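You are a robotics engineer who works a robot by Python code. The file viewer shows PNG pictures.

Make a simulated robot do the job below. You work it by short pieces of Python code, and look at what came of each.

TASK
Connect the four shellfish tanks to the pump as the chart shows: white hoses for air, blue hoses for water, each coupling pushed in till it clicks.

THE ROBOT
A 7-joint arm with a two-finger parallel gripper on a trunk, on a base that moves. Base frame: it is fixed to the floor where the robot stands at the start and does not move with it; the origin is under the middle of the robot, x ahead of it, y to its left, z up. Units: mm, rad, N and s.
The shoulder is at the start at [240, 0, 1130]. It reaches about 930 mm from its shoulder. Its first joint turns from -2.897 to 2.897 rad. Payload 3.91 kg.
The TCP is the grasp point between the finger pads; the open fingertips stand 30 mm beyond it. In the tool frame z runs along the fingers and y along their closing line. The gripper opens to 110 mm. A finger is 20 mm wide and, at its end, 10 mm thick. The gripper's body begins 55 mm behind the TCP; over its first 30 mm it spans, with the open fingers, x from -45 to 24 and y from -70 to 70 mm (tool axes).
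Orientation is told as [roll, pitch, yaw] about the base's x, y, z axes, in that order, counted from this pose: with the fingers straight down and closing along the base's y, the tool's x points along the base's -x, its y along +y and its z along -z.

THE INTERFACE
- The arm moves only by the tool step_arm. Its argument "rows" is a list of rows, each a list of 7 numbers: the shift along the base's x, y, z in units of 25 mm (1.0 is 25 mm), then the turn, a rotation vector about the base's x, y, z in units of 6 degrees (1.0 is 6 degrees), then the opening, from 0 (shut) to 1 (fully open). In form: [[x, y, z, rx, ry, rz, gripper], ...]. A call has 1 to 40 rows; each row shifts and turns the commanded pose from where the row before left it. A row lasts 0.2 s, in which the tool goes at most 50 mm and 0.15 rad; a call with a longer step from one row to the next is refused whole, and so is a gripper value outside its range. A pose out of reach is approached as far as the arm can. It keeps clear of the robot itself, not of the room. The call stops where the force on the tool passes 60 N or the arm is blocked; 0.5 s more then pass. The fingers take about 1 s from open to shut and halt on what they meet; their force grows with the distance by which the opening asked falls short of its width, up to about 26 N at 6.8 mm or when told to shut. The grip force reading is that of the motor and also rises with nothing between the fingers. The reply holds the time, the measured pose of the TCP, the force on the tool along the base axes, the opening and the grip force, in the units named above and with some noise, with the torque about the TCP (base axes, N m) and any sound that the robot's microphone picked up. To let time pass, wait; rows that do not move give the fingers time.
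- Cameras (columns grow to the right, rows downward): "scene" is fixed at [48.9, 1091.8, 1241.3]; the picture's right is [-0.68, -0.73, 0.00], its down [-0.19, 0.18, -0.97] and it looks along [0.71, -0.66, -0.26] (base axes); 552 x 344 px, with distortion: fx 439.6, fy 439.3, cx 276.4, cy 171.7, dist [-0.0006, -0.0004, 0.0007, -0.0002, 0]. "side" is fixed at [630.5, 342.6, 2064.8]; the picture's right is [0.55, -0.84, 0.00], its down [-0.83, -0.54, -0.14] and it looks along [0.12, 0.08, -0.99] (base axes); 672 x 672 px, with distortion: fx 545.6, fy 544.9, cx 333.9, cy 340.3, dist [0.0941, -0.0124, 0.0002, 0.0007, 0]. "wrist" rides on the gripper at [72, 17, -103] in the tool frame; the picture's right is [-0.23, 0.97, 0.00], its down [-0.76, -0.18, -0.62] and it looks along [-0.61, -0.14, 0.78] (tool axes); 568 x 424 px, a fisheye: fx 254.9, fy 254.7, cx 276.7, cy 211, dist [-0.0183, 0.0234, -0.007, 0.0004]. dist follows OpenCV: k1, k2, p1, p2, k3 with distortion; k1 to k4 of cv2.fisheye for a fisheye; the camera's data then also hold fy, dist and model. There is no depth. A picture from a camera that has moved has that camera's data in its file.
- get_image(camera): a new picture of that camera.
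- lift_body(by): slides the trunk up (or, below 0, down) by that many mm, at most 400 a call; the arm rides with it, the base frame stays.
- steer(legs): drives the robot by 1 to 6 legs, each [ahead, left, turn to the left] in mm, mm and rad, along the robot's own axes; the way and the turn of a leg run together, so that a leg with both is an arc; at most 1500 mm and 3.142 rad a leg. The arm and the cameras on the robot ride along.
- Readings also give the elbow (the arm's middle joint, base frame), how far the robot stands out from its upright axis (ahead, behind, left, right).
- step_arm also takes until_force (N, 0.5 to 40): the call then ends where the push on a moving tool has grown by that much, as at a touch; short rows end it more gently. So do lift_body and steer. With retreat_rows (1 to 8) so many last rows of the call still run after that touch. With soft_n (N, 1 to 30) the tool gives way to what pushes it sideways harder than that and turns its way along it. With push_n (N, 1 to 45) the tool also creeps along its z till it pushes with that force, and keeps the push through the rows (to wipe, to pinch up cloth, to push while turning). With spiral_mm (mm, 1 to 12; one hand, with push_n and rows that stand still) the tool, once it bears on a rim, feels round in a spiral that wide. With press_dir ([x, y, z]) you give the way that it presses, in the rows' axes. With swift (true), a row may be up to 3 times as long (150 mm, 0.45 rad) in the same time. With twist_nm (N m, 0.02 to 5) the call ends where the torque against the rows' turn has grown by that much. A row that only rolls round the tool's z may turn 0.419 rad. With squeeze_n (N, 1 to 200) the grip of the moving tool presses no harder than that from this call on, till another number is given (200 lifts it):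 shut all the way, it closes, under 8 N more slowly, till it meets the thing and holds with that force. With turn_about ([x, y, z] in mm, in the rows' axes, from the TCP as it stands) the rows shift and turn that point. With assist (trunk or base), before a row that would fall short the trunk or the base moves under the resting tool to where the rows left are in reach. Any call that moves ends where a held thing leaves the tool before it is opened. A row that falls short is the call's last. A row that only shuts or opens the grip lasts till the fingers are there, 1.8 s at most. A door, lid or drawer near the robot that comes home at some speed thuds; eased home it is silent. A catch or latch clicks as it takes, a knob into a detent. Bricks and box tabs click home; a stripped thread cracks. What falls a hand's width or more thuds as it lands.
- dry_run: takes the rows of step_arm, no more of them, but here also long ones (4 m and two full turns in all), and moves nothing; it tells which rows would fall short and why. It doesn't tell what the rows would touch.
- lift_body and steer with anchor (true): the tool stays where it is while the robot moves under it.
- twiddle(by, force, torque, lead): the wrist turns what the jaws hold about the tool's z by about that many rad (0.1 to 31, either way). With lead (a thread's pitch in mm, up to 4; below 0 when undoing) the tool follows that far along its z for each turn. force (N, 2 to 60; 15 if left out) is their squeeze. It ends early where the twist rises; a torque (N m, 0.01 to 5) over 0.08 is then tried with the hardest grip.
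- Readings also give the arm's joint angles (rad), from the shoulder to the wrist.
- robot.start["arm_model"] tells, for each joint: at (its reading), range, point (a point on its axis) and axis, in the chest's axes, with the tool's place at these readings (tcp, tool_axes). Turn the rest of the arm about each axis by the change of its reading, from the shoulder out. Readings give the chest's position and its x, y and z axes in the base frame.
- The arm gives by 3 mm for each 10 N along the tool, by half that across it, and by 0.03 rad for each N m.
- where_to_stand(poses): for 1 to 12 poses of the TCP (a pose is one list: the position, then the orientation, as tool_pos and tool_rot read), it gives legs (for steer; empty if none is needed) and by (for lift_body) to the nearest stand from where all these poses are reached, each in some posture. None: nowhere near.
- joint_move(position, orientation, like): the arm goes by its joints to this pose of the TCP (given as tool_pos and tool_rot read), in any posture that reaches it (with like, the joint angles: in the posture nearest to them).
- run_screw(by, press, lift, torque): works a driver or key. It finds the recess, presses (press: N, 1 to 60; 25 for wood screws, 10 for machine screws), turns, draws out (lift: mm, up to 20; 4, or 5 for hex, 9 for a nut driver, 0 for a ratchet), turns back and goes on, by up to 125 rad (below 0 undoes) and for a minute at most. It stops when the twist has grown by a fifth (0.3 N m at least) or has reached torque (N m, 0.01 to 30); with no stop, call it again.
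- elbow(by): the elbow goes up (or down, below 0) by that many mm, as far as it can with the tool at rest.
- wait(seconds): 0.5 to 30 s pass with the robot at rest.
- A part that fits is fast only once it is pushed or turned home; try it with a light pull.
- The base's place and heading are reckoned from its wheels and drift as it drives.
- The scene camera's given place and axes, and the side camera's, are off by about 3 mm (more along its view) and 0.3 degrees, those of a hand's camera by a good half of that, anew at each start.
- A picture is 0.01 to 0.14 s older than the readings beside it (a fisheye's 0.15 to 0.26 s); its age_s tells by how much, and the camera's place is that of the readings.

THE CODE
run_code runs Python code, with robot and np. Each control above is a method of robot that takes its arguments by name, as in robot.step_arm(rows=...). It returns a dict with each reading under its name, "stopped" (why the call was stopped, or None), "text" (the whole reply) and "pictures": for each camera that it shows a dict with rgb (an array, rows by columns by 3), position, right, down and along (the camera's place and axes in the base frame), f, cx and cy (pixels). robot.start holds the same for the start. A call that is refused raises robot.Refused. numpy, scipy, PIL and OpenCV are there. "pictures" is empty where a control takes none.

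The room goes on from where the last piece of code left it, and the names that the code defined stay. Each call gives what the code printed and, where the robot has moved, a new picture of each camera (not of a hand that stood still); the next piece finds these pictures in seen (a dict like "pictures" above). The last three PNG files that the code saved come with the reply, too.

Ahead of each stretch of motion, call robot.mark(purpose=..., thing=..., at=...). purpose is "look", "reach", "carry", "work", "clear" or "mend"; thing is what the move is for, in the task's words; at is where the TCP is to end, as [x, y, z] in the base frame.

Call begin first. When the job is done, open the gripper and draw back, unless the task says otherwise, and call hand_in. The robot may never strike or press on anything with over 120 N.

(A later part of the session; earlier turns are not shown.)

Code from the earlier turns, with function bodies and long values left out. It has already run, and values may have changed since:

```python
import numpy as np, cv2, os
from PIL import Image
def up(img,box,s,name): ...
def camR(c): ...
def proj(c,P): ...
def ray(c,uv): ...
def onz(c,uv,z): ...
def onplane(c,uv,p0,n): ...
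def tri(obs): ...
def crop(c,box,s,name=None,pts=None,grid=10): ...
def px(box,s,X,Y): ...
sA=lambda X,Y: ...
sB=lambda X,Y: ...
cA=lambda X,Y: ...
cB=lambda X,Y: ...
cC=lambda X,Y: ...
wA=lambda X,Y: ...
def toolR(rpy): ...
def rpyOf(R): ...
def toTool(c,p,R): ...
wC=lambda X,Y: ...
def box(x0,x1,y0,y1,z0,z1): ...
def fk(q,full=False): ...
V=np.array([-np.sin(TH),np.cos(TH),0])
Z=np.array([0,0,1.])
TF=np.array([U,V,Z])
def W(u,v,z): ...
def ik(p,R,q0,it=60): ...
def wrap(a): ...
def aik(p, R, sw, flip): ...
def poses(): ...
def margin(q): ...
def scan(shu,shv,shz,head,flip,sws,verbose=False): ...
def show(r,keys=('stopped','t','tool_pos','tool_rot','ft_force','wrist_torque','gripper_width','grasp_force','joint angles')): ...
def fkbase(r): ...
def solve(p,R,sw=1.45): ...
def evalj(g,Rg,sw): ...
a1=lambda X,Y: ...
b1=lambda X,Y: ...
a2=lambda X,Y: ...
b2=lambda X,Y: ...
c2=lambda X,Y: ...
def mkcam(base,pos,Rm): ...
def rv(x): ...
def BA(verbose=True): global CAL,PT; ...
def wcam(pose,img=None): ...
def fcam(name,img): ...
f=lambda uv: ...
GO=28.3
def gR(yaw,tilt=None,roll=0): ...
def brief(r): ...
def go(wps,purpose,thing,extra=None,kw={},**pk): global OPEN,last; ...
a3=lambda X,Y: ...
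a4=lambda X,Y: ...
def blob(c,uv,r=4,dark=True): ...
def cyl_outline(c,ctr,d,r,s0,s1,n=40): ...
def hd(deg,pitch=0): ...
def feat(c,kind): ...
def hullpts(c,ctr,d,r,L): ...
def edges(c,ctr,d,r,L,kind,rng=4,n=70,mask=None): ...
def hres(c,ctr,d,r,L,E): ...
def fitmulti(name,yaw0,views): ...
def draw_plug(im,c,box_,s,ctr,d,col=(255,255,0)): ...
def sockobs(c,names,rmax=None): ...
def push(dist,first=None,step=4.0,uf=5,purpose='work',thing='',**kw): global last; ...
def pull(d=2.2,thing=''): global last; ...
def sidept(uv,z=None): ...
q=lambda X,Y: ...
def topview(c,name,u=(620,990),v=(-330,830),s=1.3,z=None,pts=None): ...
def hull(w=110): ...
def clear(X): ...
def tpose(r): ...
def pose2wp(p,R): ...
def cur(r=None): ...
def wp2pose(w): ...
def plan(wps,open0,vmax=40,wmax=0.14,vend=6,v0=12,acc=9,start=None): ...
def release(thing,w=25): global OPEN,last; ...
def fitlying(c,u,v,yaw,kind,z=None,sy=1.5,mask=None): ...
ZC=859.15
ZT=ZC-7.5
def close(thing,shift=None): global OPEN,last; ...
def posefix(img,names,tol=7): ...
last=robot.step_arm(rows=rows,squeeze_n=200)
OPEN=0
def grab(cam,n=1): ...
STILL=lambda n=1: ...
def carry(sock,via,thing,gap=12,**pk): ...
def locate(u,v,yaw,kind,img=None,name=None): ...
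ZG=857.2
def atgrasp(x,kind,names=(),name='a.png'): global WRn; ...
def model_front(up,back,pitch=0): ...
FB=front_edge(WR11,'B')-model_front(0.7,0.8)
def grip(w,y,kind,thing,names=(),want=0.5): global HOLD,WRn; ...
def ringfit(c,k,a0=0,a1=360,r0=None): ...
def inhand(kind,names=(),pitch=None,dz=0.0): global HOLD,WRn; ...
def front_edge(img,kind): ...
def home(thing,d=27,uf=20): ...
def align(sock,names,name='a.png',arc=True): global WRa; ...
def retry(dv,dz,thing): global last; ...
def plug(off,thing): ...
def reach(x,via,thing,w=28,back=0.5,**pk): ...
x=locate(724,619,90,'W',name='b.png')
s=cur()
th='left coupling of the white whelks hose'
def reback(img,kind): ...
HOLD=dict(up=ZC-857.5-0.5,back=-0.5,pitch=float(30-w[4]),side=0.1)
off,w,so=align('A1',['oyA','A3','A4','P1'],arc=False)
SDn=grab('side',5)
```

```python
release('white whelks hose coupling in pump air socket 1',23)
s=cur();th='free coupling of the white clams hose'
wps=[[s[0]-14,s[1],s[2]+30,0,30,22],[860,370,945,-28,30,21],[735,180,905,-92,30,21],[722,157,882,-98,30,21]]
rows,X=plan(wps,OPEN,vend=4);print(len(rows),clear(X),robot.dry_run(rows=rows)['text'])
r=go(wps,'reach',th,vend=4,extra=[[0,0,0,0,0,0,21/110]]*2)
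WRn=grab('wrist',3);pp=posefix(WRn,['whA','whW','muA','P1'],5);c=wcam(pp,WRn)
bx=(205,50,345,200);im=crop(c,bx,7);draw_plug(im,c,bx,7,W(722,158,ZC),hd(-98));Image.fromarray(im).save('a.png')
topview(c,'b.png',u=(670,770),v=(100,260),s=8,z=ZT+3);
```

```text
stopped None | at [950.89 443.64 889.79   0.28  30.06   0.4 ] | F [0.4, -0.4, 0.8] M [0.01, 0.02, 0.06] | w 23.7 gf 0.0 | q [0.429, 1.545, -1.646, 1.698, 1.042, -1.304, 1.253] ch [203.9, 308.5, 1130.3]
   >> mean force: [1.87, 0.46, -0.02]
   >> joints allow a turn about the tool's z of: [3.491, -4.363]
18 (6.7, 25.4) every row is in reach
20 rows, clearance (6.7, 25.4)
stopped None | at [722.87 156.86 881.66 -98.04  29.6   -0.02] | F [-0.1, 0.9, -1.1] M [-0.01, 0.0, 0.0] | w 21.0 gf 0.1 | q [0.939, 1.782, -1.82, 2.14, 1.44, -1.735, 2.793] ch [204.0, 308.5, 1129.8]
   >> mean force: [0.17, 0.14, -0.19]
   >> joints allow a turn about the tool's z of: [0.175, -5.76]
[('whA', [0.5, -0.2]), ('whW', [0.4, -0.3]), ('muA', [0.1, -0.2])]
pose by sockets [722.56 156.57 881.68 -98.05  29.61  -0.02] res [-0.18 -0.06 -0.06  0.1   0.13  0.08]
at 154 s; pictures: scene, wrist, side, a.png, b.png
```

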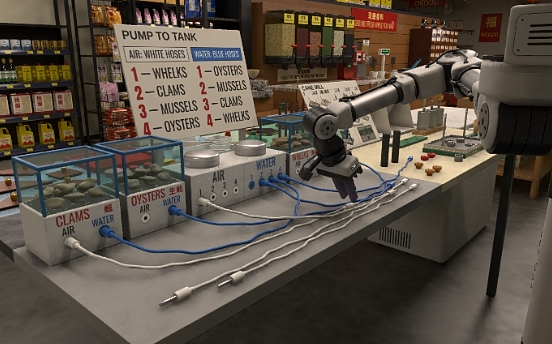

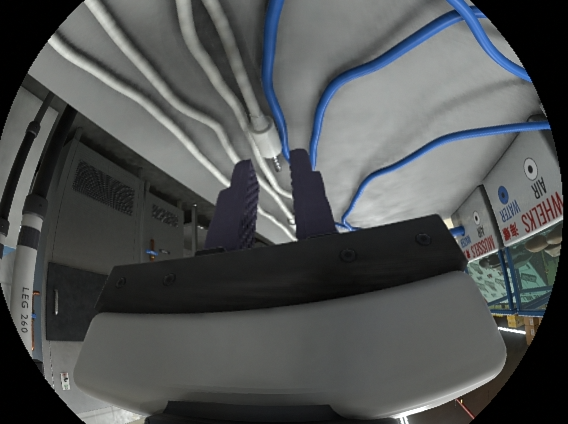

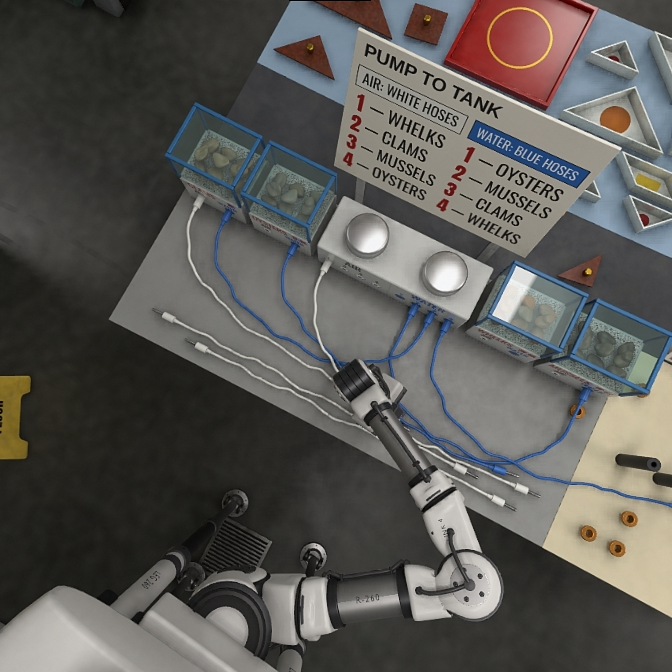

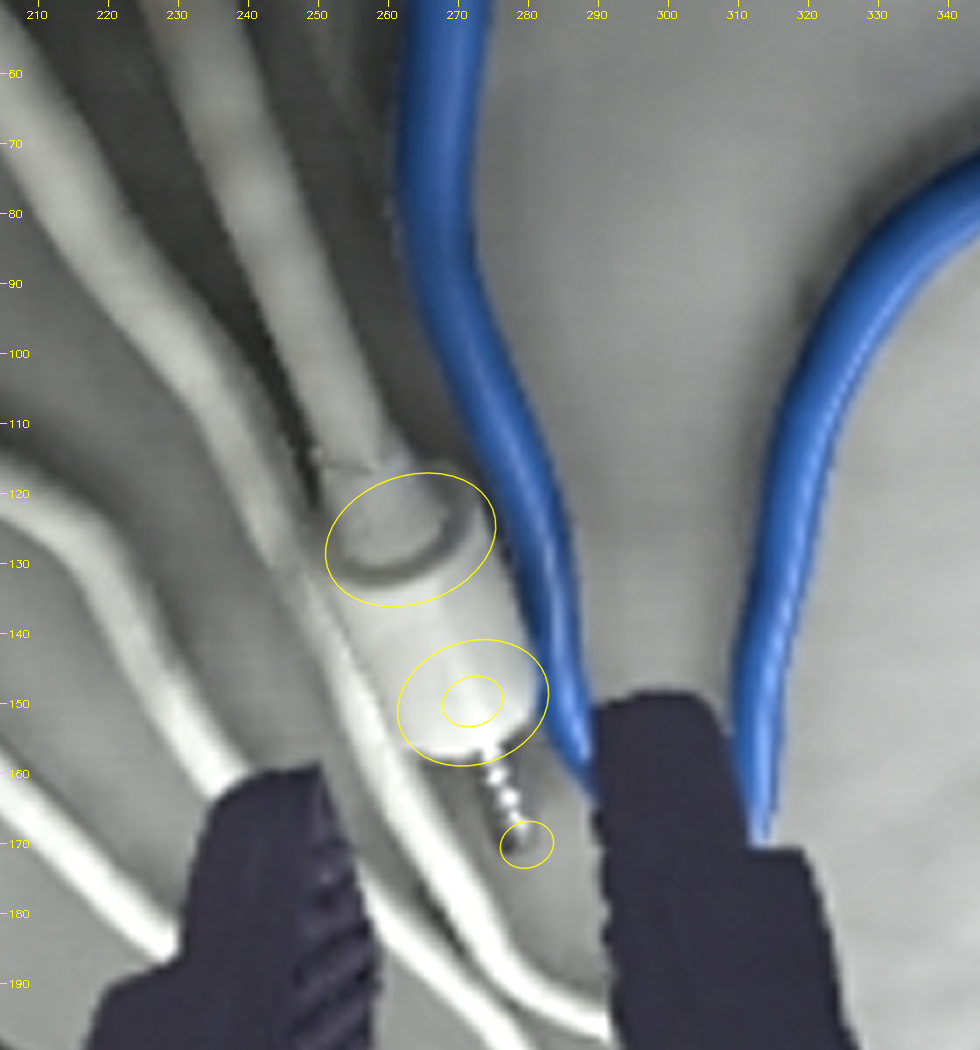

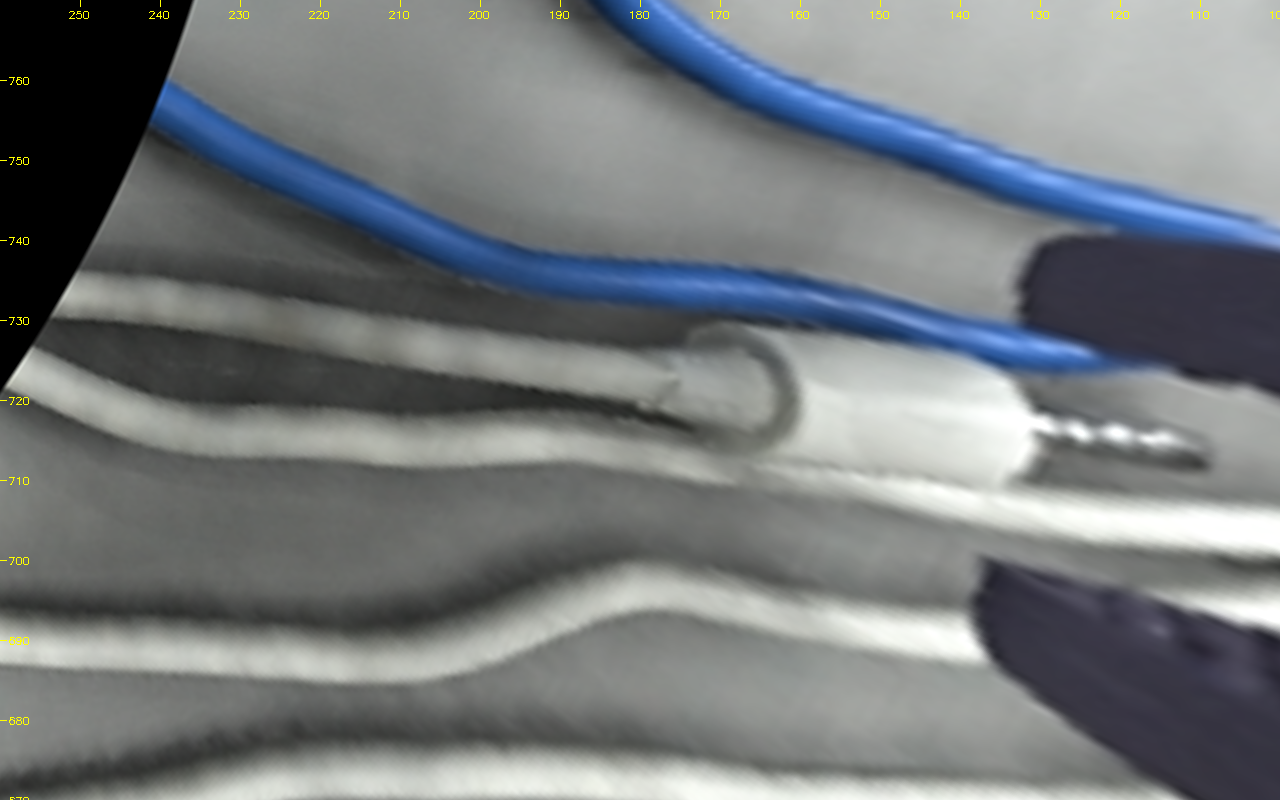

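```python
import inspect
print(cur(), OPEN)
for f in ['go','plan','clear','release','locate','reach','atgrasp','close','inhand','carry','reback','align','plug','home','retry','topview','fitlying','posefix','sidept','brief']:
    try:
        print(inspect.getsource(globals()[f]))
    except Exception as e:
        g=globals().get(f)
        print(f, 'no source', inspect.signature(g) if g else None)
```

```text
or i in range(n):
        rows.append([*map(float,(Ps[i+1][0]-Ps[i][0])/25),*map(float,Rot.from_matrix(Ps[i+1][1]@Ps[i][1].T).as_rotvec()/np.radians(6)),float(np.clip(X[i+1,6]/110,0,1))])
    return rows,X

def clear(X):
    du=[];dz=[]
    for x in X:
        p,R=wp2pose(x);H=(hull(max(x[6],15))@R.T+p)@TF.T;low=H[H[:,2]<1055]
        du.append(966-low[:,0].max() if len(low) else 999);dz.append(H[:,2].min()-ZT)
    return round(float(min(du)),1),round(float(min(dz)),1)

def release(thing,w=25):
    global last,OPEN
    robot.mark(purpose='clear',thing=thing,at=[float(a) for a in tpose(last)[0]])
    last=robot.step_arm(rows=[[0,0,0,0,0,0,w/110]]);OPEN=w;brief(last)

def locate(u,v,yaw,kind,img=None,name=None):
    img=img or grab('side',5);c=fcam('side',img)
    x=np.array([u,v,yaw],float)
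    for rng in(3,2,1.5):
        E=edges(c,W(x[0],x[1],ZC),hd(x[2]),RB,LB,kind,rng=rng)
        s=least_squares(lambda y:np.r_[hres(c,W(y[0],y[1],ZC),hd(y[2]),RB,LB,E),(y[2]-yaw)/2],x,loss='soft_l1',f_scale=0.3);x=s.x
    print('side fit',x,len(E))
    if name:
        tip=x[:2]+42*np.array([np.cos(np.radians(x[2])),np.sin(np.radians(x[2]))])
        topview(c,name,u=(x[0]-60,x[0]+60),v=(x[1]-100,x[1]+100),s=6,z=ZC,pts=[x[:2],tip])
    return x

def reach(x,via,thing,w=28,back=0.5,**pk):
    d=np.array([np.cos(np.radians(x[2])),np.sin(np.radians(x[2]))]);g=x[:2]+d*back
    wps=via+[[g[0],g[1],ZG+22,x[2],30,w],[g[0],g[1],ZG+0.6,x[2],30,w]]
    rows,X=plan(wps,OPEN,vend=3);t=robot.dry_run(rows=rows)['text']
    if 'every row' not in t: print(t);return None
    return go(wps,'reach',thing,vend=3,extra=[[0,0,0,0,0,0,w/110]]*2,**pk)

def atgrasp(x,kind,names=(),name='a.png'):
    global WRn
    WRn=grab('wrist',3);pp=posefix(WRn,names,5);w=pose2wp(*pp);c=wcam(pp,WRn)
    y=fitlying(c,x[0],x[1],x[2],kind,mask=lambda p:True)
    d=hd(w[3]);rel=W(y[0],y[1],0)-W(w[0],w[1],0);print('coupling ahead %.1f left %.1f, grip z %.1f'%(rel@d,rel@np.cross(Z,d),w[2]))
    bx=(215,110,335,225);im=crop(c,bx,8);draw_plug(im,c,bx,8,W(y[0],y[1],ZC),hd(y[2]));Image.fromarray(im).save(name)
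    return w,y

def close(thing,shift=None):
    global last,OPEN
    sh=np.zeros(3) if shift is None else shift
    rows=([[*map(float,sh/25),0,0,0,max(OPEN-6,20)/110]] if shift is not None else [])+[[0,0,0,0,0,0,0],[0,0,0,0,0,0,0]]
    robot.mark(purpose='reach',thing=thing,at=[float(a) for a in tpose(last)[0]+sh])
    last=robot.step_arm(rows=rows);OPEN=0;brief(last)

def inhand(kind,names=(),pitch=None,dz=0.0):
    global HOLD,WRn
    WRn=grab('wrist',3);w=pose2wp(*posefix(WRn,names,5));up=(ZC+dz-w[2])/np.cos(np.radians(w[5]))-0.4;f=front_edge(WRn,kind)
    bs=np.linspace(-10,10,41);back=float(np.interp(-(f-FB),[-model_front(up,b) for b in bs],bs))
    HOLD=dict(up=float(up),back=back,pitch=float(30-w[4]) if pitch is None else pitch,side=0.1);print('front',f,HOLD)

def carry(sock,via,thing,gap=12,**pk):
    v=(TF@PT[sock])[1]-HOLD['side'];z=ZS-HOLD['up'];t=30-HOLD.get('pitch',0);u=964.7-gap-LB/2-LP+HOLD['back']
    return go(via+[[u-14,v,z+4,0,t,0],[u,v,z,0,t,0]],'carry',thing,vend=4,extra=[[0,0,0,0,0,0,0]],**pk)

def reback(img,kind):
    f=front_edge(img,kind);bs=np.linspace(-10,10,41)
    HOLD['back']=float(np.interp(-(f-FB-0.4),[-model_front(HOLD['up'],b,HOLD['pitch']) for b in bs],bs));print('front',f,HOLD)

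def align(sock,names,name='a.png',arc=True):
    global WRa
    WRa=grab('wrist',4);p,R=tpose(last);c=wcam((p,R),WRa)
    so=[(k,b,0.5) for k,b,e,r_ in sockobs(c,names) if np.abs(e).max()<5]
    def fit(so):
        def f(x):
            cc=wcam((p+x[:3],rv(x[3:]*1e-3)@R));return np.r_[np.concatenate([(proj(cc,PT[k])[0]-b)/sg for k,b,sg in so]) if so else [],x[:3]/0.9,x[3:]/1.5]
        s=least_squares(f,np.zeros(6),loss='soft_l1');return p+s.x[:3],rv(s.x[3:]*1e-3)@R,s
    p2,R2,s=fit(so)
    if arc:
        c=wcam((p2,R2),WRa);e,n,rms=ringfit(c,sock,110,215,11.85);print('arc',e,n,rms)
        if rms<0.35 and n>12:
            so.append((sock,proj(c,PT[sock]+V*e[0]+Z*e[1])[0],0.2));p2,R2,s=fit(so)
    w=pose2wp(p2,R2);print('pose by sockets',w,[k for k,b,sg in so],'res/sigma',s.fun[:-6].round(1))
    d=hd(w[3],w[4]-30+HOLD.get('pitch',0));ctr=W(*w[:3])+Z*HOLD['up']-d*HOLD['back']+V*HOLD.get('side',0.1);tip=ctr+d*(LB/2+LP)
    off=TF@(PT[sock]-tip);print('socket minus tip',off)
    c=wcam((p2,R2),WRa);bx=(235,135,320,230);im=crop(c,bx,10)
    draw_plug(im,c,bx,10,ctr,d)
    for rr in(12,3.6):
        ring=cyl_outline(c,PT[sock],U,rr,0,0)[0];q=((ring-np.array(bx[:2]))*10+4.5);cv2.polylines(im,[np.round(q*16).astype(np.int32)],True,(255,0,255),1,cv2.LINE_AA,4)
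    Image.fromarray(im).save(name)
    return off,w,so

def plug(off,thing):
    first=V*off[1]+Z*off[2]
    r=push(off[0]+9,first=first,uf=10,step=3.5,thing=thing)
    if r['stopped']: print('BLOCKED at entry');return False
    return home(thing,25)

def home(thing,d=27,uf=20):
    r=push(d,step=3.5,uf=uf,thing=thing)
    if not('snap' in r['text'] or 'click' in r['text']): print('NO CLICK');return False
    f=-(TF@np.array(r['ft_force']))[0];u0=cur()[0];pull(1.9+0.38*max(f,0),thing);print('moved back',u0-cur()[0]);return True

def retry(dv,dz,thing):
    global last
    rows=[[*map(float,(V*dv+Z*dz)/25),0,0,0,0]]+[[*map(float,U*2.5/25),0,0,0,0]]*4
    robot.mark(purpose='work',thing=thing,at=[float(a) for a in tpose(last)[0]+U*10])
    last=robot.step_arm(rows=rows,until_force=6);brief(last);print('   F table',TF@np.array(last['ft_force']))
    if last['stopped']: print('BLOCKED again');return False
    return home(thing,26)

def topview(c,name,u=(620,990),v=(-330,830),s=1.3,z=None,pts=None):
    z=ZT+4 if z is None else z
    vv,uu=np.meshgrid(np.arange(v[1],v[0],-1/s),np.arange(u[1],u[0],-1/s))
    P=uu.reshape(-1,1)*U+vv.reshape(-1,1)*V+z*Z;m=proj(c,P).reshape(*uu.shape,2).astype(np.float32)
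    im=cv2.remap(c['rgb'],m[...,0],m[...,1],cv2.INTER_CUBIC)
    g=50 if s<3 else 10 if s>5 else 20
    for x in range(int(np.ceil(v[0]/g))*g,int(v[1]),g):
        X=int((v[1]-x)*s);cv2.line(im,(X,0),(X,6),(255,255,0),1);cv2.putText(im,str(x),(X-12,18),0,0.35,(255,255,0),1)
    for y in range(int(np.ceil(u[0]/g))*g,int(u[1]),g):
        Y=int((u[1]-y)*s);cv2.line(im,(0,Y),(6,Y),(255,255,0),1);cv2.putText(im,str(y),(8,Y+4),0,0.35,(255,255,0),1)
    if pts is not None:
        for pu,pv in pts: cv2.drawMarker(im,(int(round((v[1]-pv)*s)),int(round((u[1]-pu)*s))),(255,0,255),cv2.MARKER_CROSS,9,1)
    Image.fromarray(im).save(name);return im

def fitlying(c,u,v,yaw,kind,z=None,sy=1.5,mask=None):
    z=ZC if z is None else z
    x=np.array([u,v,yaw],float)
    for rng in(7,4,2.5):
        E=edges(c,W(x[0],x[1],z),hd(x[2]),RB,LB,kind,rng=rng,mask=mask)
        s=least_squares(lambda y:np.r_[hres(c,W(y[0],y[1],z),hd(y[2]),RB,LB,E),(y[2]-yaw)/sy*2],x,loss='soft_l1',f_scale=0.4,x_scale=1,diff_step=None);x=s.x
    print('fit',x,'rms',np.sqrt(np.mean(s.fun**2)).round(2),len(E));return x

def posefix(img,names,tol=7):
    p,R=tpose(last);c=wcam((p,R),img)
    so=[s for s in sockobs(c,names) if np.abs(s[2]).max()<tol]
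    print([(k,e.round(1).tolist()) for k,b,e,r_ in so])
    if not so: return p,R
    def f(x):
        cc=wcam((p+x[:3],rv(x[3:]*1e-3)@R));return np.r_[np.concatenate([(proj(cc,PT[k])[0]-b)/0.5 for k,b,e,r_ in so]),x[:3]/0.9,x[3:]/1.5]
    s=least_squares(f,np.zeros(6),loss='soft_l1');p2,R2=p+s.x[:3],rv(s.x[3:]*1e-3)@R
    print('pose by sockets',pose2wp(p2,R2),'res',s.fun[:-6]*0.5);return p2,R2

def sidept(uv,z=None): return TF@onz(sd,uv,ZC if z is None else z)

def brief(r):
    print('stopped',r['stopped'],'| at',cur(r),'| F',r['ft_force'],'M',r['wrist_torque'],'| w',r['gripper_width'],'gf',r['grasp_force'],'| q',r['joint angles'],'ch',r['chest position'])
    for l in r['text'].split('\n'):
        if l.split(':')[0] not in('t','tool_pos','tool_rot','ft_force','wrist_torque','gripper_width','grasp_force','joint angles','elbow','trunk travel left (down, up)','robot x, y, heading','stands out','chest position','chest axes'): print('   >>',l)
at 154 s; pictures: none, as the robot has not moved
```

```python
print(cur(), OPEN)
topview(fcam('side',grab('side',5)),'b.png',u=(610,990),v=(-480,830),s=1.3)
wr=grab('wrist',3); Image.fromarray(wr['rgb']).resize((1136,848),Image.BICUBIC).save('a.png')
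```

```text
[722.87 156.86 881.66 -98.04  29.6   -0.02] 21.0
at 154 s; pictures: b.png, a.png
```

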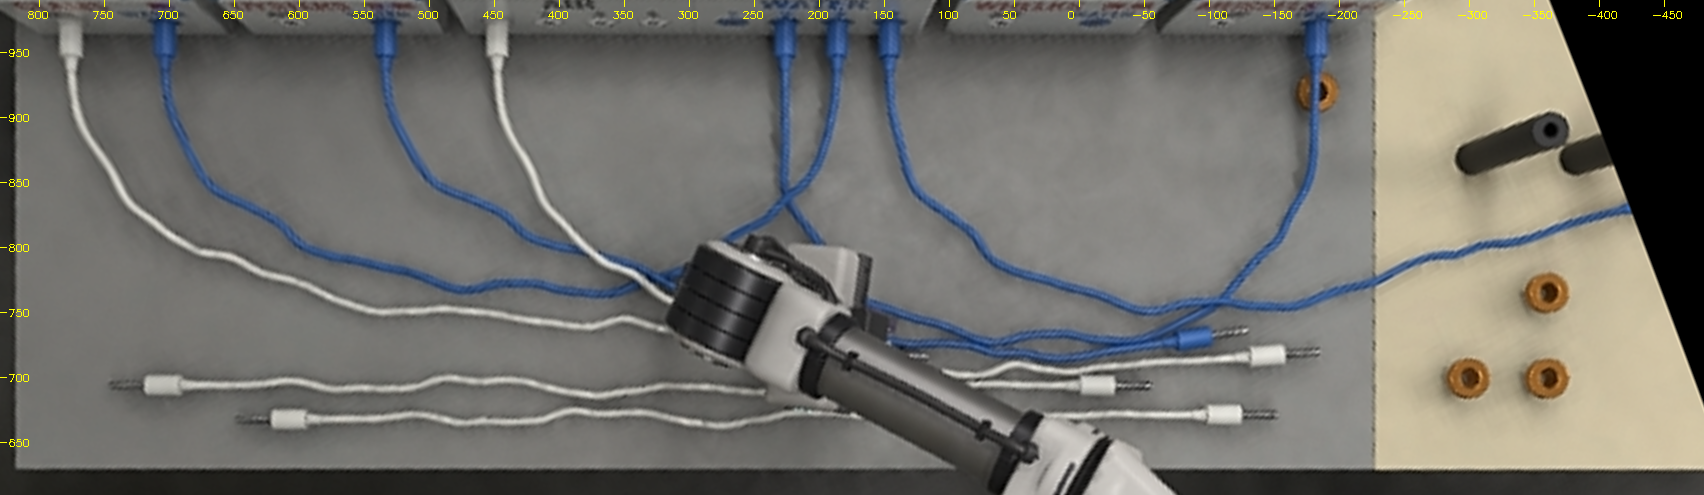

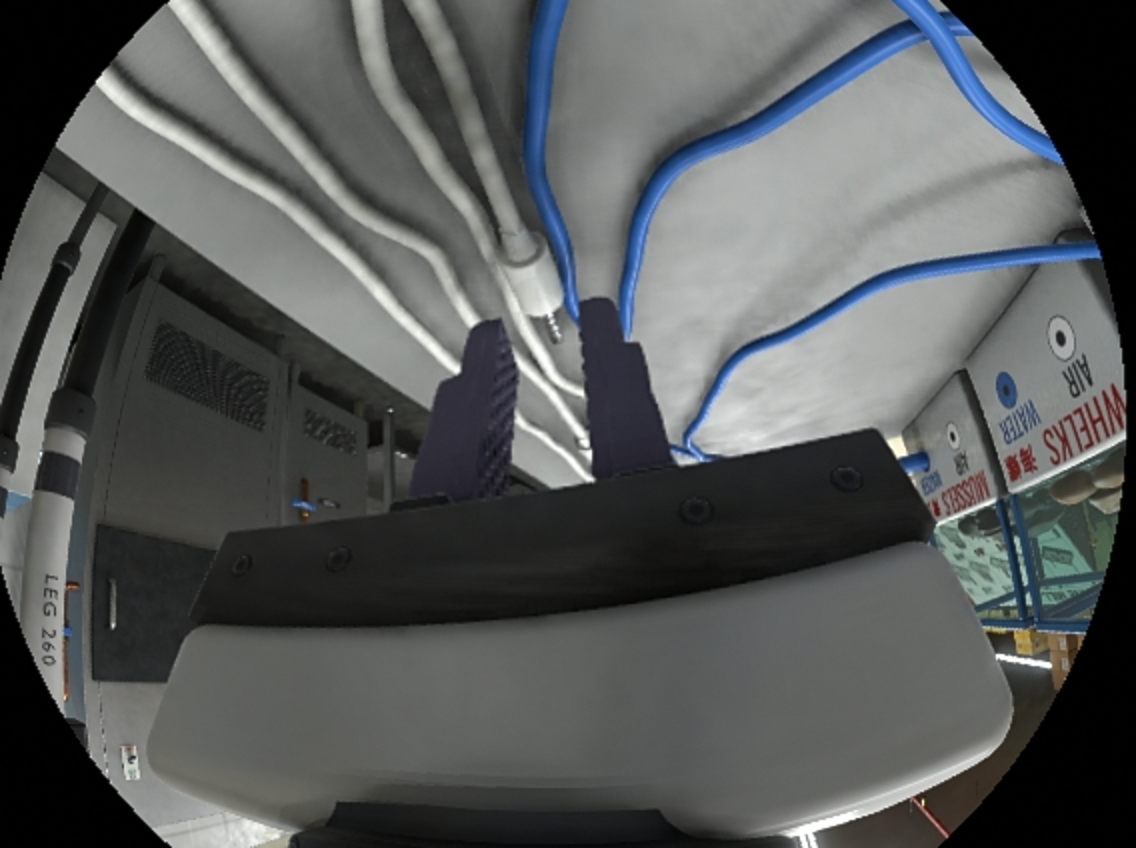

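```python
WRn=grab('wrist',4);pp=posefix(WRn,['whA','whW','muA'],5);w=pose2wp(*pp);c=wcam(pp,WRn)
y=fitlying(c,721,160,-98.5,'W',mask=lambda p:True)
d=hd(w[3]);rel=W(y[0],y[1],0)-W(w[0],w[1],0);print('coupling ahead %.1f left %.1f, grip z %.1f'%(rel@d,rel@np.cross(Z,d),w[2]))
bx=(215,85,325,195);im=crop(c,bx,8);draw_plug(im,c,bx,8,W(y[0],y[1],ZC),hd(y[2]));Image.fromarray(im).save('a.png')
topview(c,'b.png',u=(670,780),v=(90,230),s=6,z=ZT+4)
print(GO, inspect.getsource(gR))
```

```text
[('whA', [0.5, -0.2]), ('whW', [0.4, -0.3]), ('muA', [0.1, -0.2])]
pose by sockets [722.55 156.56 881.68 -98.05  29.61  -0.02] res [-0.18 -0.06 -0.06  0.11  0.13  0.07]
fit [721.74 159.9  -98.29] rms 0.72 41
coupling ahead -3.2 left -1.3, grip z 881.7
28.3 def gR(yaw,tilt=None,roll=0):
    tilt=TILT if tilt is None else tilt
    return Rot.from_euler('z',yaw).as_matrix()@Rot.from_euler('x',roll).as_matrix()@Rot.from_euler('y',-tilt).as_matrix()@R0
at 154 s; pictures: a.png, b.png
```

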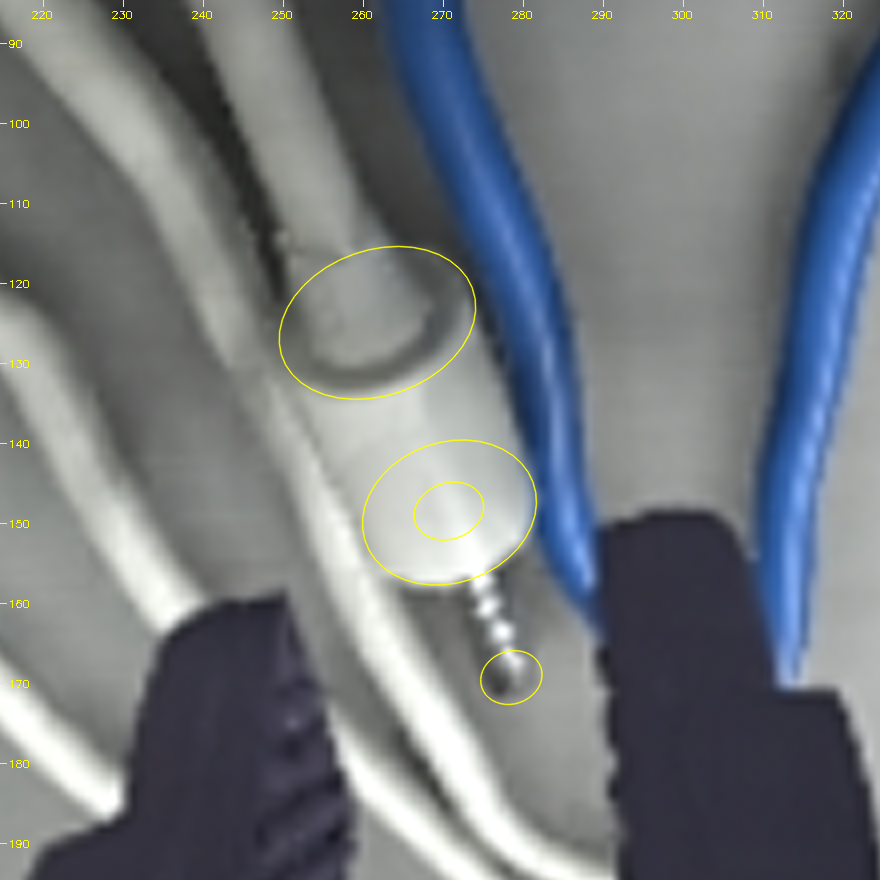

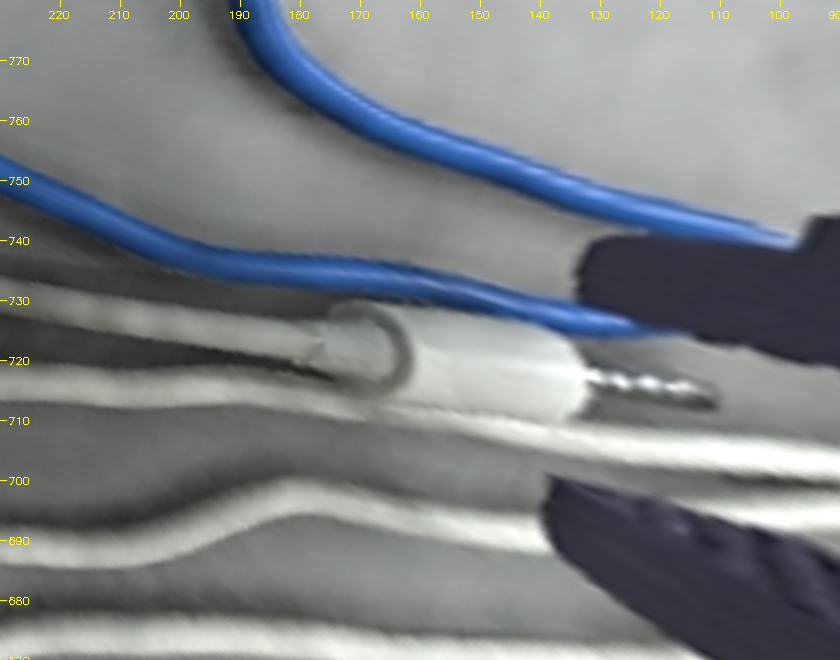

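```python
err=cur()[:3]-w[:3]
d2=np.array([np.cos(np.radians(y[2])),np.sin(np.radians(y[2]))]);g=y[:2]+1.5*d2+err[:2]
x=y.copy()
r=go([[g[0],g[1],871,y[2],30,21],[g[0],g[1],861.0,y[2],30,21]],'reach','white hose coupling for air 2',vmax=8,vend=2.5,kw=dict(until_force=2.5))
w,y=atgrasp(x,'W',['whA','whW','muA'])
```

```text
4 rows, clearance (172.5, 4.4)
stopped stopped in row 4: the force on the tool changed by as much as was asked; the commanded pose now lies on the row's line, as far along as the tool got | at [720.95 158.8  862.13 -98.45  30.03  -0.36] | F [-0.9, 0.7, 1.0] M [-0.01, -0.02, 0.01] | w 21.0 gf 0.0 | q [0.916, 1.765, -1.866, 2.131, 1.419, -1.719, 2.817] ch [204.2, 308.7, 1128.1]
   >> joints allow a turn about the tool's z of: [0.175, -5.76]
   >> stopped in row 4: the force on the tool changed by as much as was asked; the commanded pose now lies on the row's line, as far along as the tool got
[('whA', [0.4, -0.8]), ('whW', [0.5, -0.9]), ('muA', [0.1, -0.5])]
pose by sockets [720.56 158.3  862.59 -98.47  30.04  -0.34] res [-0.1   0.04 -0.15  0.22  0.14 -0.02]
fit [721.67 159.96 -97.57] rms 0.63 42
coupling ahead -1.8 left 0.8, grip z 862.6
at 156 s; pictures: scene, wrist, side, a.png
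```

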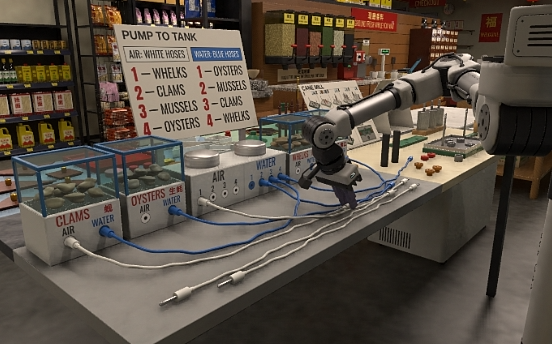

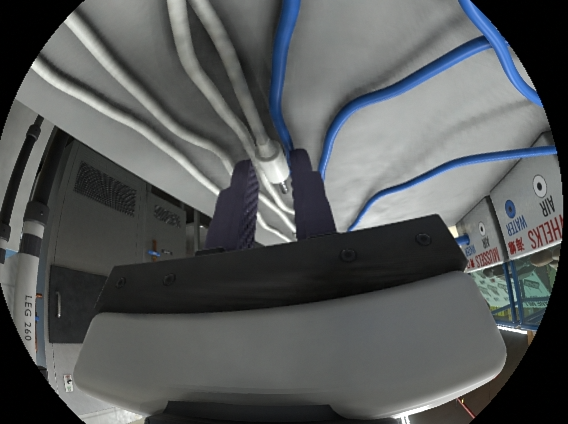

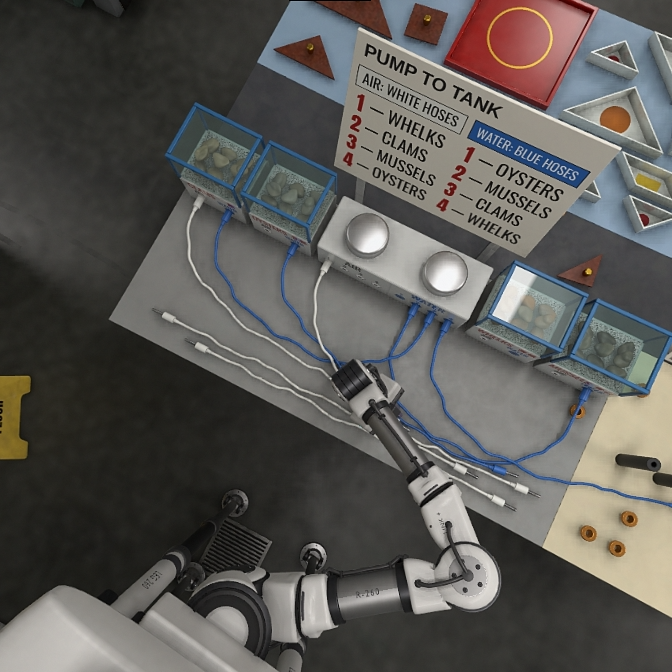

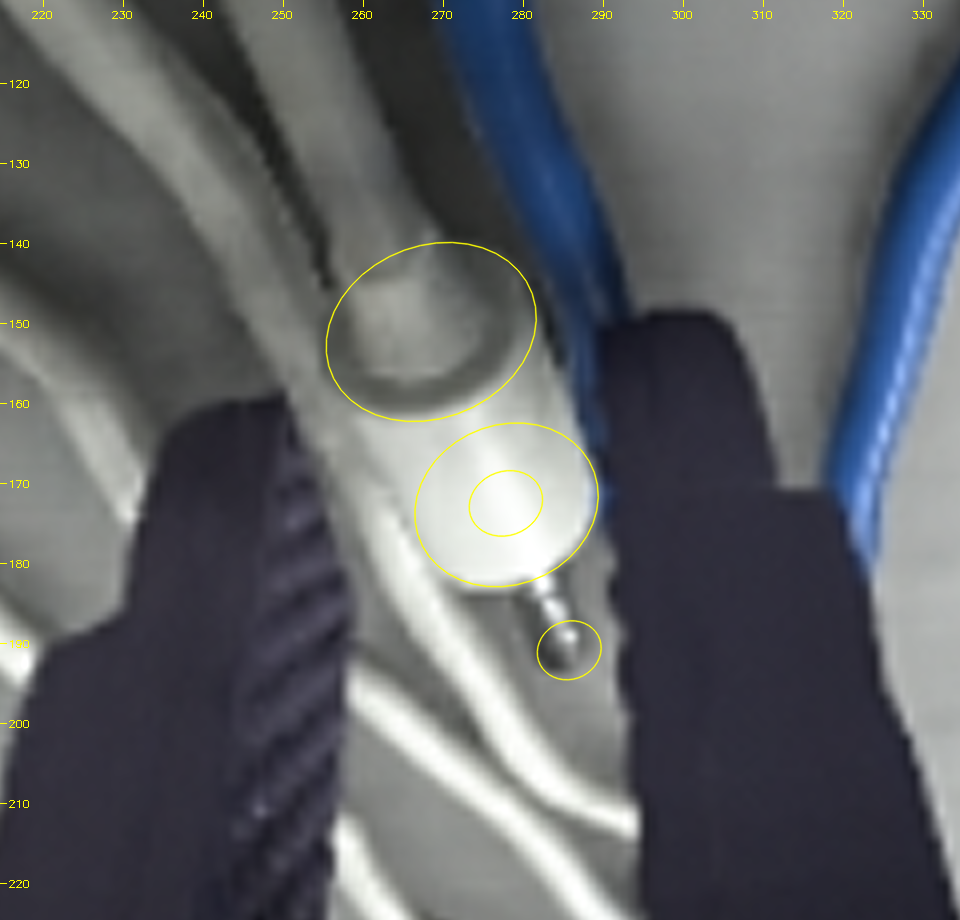

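```python
robot.mark(purpose='reach',thing='white hose coupling for air 2',at=[float(a) for a in tpose(last)[0]])
sh=np.cross(Z,hd(w[3]))*0.7+Z*0.2
last=robot.step_arm(rows=[[*map(float,sh/25),0,0,0,0],[0,0,0,0,0,0,0],[0,0,0,0,0,0,0]]);OPEN=0;brief(last)
w,y=atgrasp(y,'W',['whA','whW','muA'])
```

```text
stopped None | at [721.39 158.76 862.64 -98.44  29.95  -0.31] | F [0.1, 0.4, 0.3] M [0.03, 0.01, 0.03] | w 14.3 gf 25.9 | q [0.916, 1.765, -1.864, 2.129, 1.419, -1.717, 2.815] ch [204.2, 308.7, 1128.1]
   >> mean force: [-0.27, 0.69, -0.07]
   >> joints allow a turn about the tool's z of: [0.175, -5.76]
[('whA', [1.0, -0.5]), ('whW', [0.5, -0.7]), ('muA', [0.1, -0.4])]
pose by sockets [720.93 158.12 862.8  -98.45  29.96  -0.31] res [-0.43 -0.03 -0.05  0.21  0.31  0.02]
fit [ 720.65  161.26 -104.57] rms 1.68 45
coupling ahead -3.1 left -0.7, grip z 862.8
at 157 s; pictures: scene, wrist, side, a.png
```

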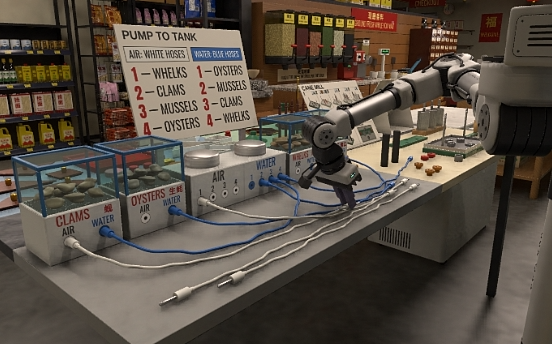

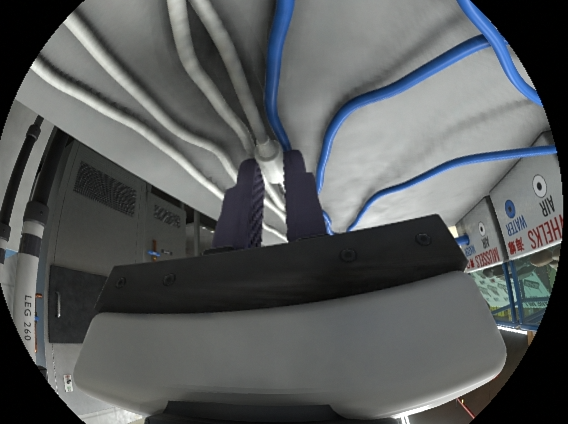

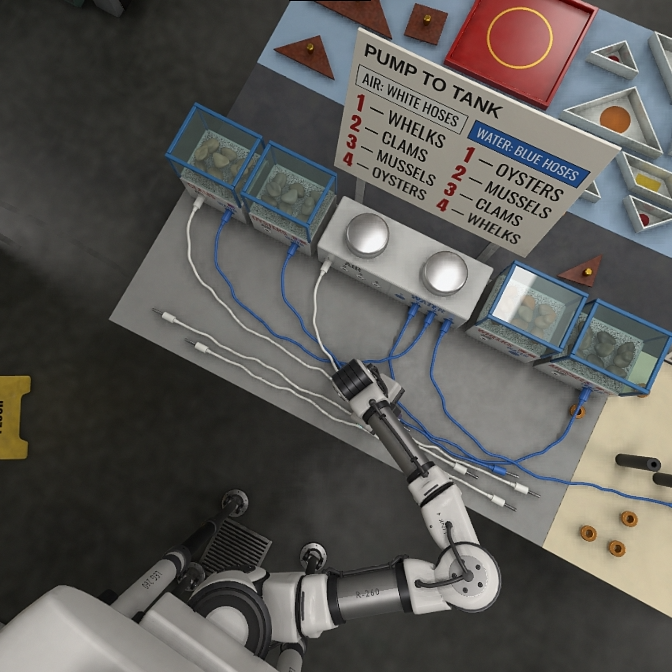

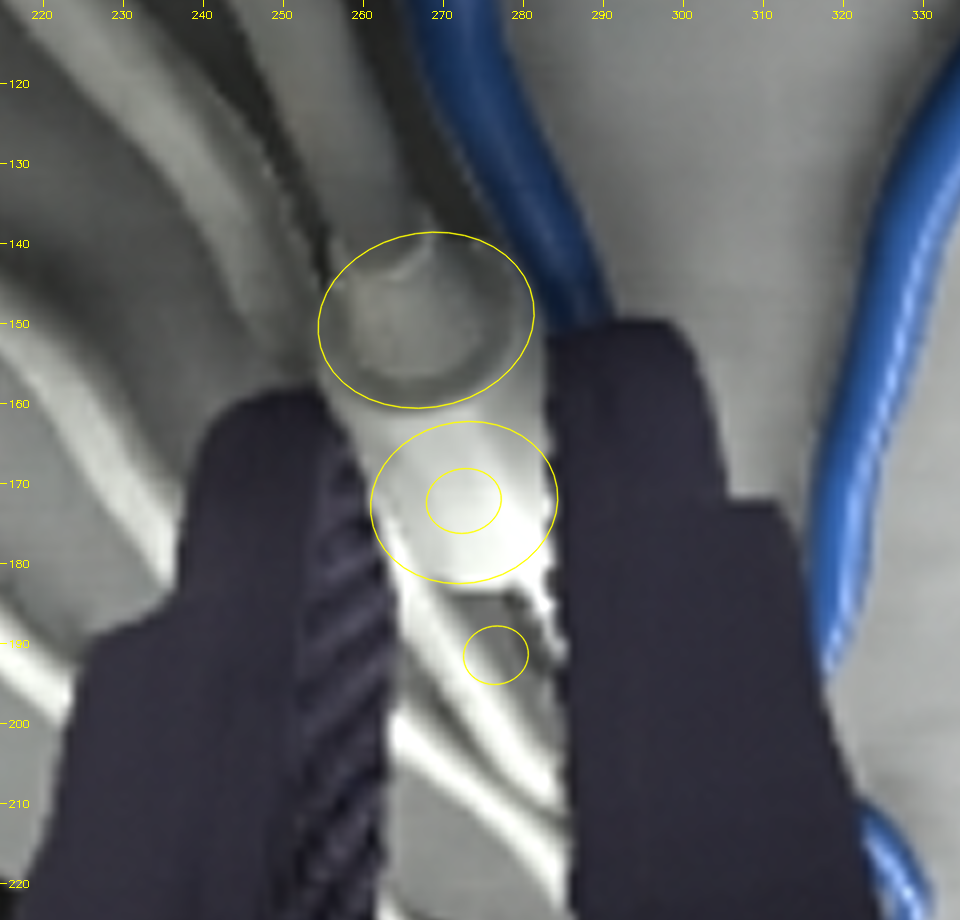

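```python
HOLD=dict(up=ZC-862.7-0.3,back=1.8,pitch=0.0,side=0.1)
s=cur()
via=[[s[0]+2,s[1]+1,s[2]+18,-97,30,0],[775,205,915,-65,30,0],[850,320,915,-22,30,0]]
v=(TF@PT['A2'])[1];rows,X=plan(via+[[896,v,898,0,30,0],[912,v,894,0,30,0]],0,vend=4);print(robot.dry_run(rows=rows)['text'][:300])
r=carry('A2',via,'white hose coupling for air 2',vmax=32)
reback(grab('wrist',2),'W')
off,w,so=align('A2',['A3','A4','oyA','P1'],arc=True)
```

```text
every row is in reach
18 rows, clearance (45.4, 6.0)
stopped None | at [912.75 403.26 894.05  -0.31  30.09   0.07] | F [-0.7, -0.3, -1.2] M [-0.01, -0.01, 0.0] | w 14.3 gf 25.8 | q [0.543, 1.758, -1.796, 1.885, 1.147, -1.157, 1.395] ch [204.2, 308.7, 1128.1]
   >> joints allow a turn about the tool's z of: [3.84, -4.538]
front 183.24319959788335 {'up': -3.850000000000068, 'back': 2.071662549455048, 'pitch': 0.0, 'side': 0.1}
arc [-0.03  0.32] 21 0.18
pose by sockets [912.37 403.46 893.58  -0.3   30.08   0.07] ['A4', 'oyA', 'P1', 'A2'] res/sigma [-0.3  0.5  0.2  0.4  0.3  0.3 -0.  -0.5]
socket minus tip [12.19  0.9   0.18]
at 161 s; pictures: scene, wrist, side, a.png
```

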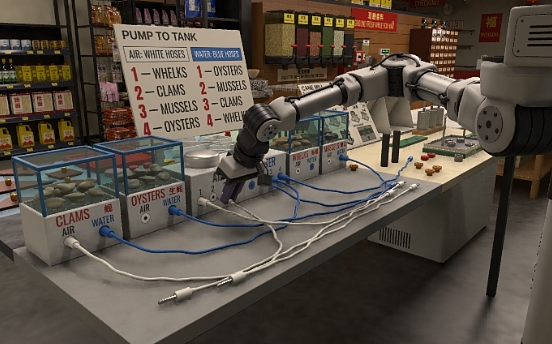

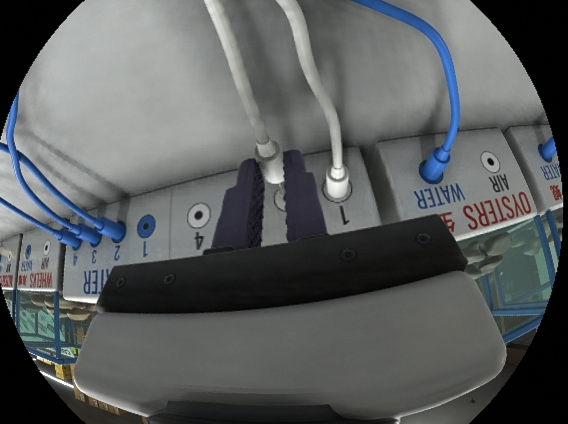

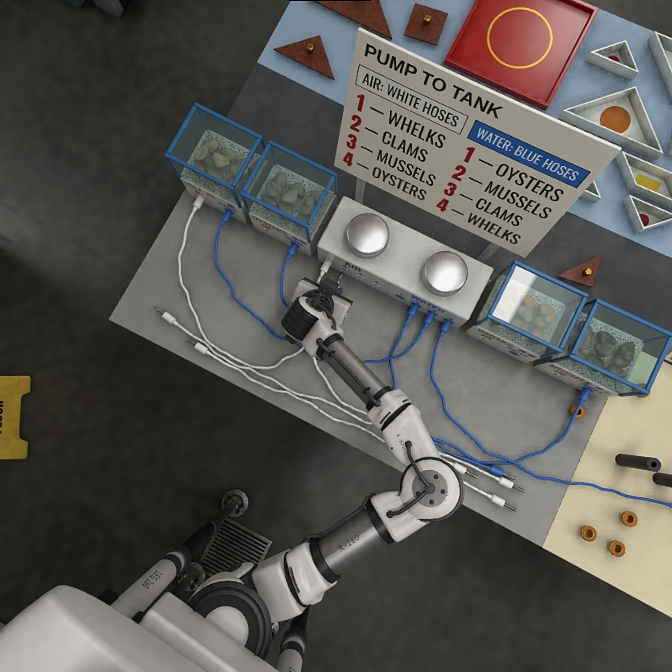

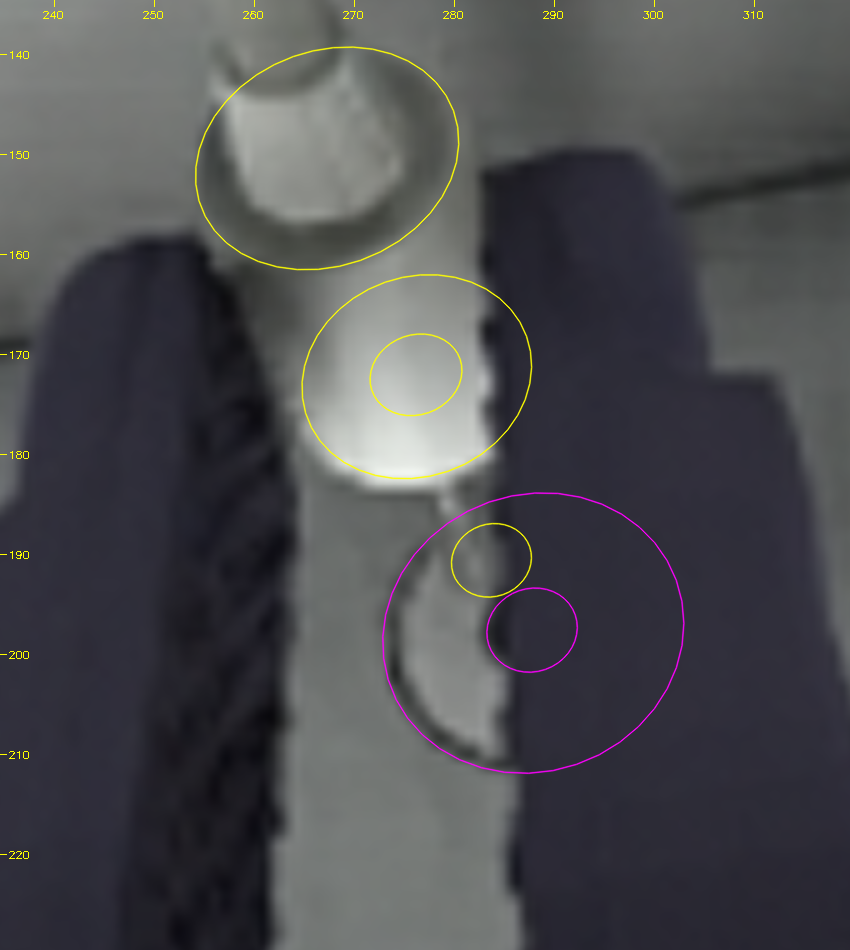

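```python
off[2]+=0.2
ok=plug(off,'white hose coupling into pump air 2');print(ok)
```

```text
stopped None | at [933.33 404.68 894.08  -0.12  30.07   0.14] | F [-0.7, 0.6, 0.6] M [0.03, -0.03, 0.07] | w 14.3 gf 25.8 | q [0.515, 1.751, -1.799, 1.81, 1.168, -1.138, 1.344] ch [204.2, 308.7, 1127.9]
   >> joints allow a turn about the tool's z of: [3.665, -4.363]
   F table [-0.64  0.67  0.6 ]
stopped None | at [953.09 405.01 894.19  -0.21  29.37   0.01] | F [-9.8, -1.9, 0.7] M [-0.03, 0.29, -0.04] | w 14.2 gf 26.0 | q [0.483, 1.731, -1.792, 1.721, 1.197, -1.136, 1.278] ch [203.7, 308.6, 1128.0]
   >> joints allow a turn about the tool's z of: [3.665, -4.363]
   >> heard: snap
   F table [-9.94 -0.91  0.7 ]
stopped None | at [953.22 404.59 894.22  -0.24  30.27   0.17] | F [2.4, -0.4, 0.6] M [0.04, -0.04, 0.02] | w 14.2 gf 25.9 | q [0.487, 1.74, -1.803, 1.735, 1.18, -1.122, 1.3] ch [204.4, 308.7, 1128.6]
   >> mean force: [3.19, 0.32, 0.13]
   >> joints allow a turn about the tool's z of: [3.665, -4.363]
moved back -0.12900072572233512
True
at 166 s; pictures: scene, wrist, side
```

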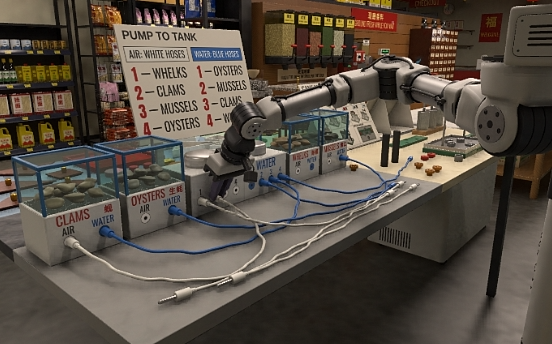

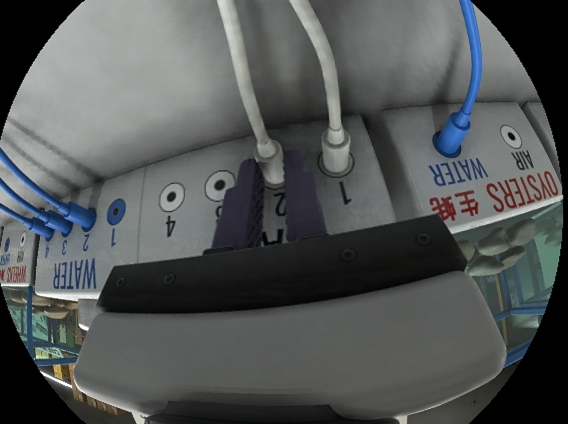

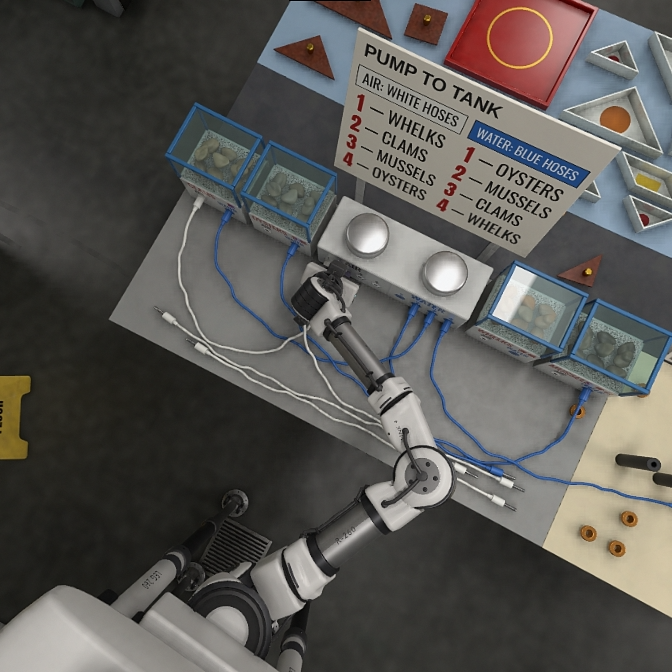

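```python
sdi=grab('side',5)
topview(fcam('side',sdi),'a.png',u=(610,990),v=(-330,830),s=1.4)
print(sidept((169,318)))
q=sidept((169,318));x=locate(q[0],q[1],82,'W',img=sdi,name='b.png')
```

```text
[692.56 700.2  859.15]
side fit [693.06 702.06  81.61] 50
at 166 s; pictures: a.png, b.png
```

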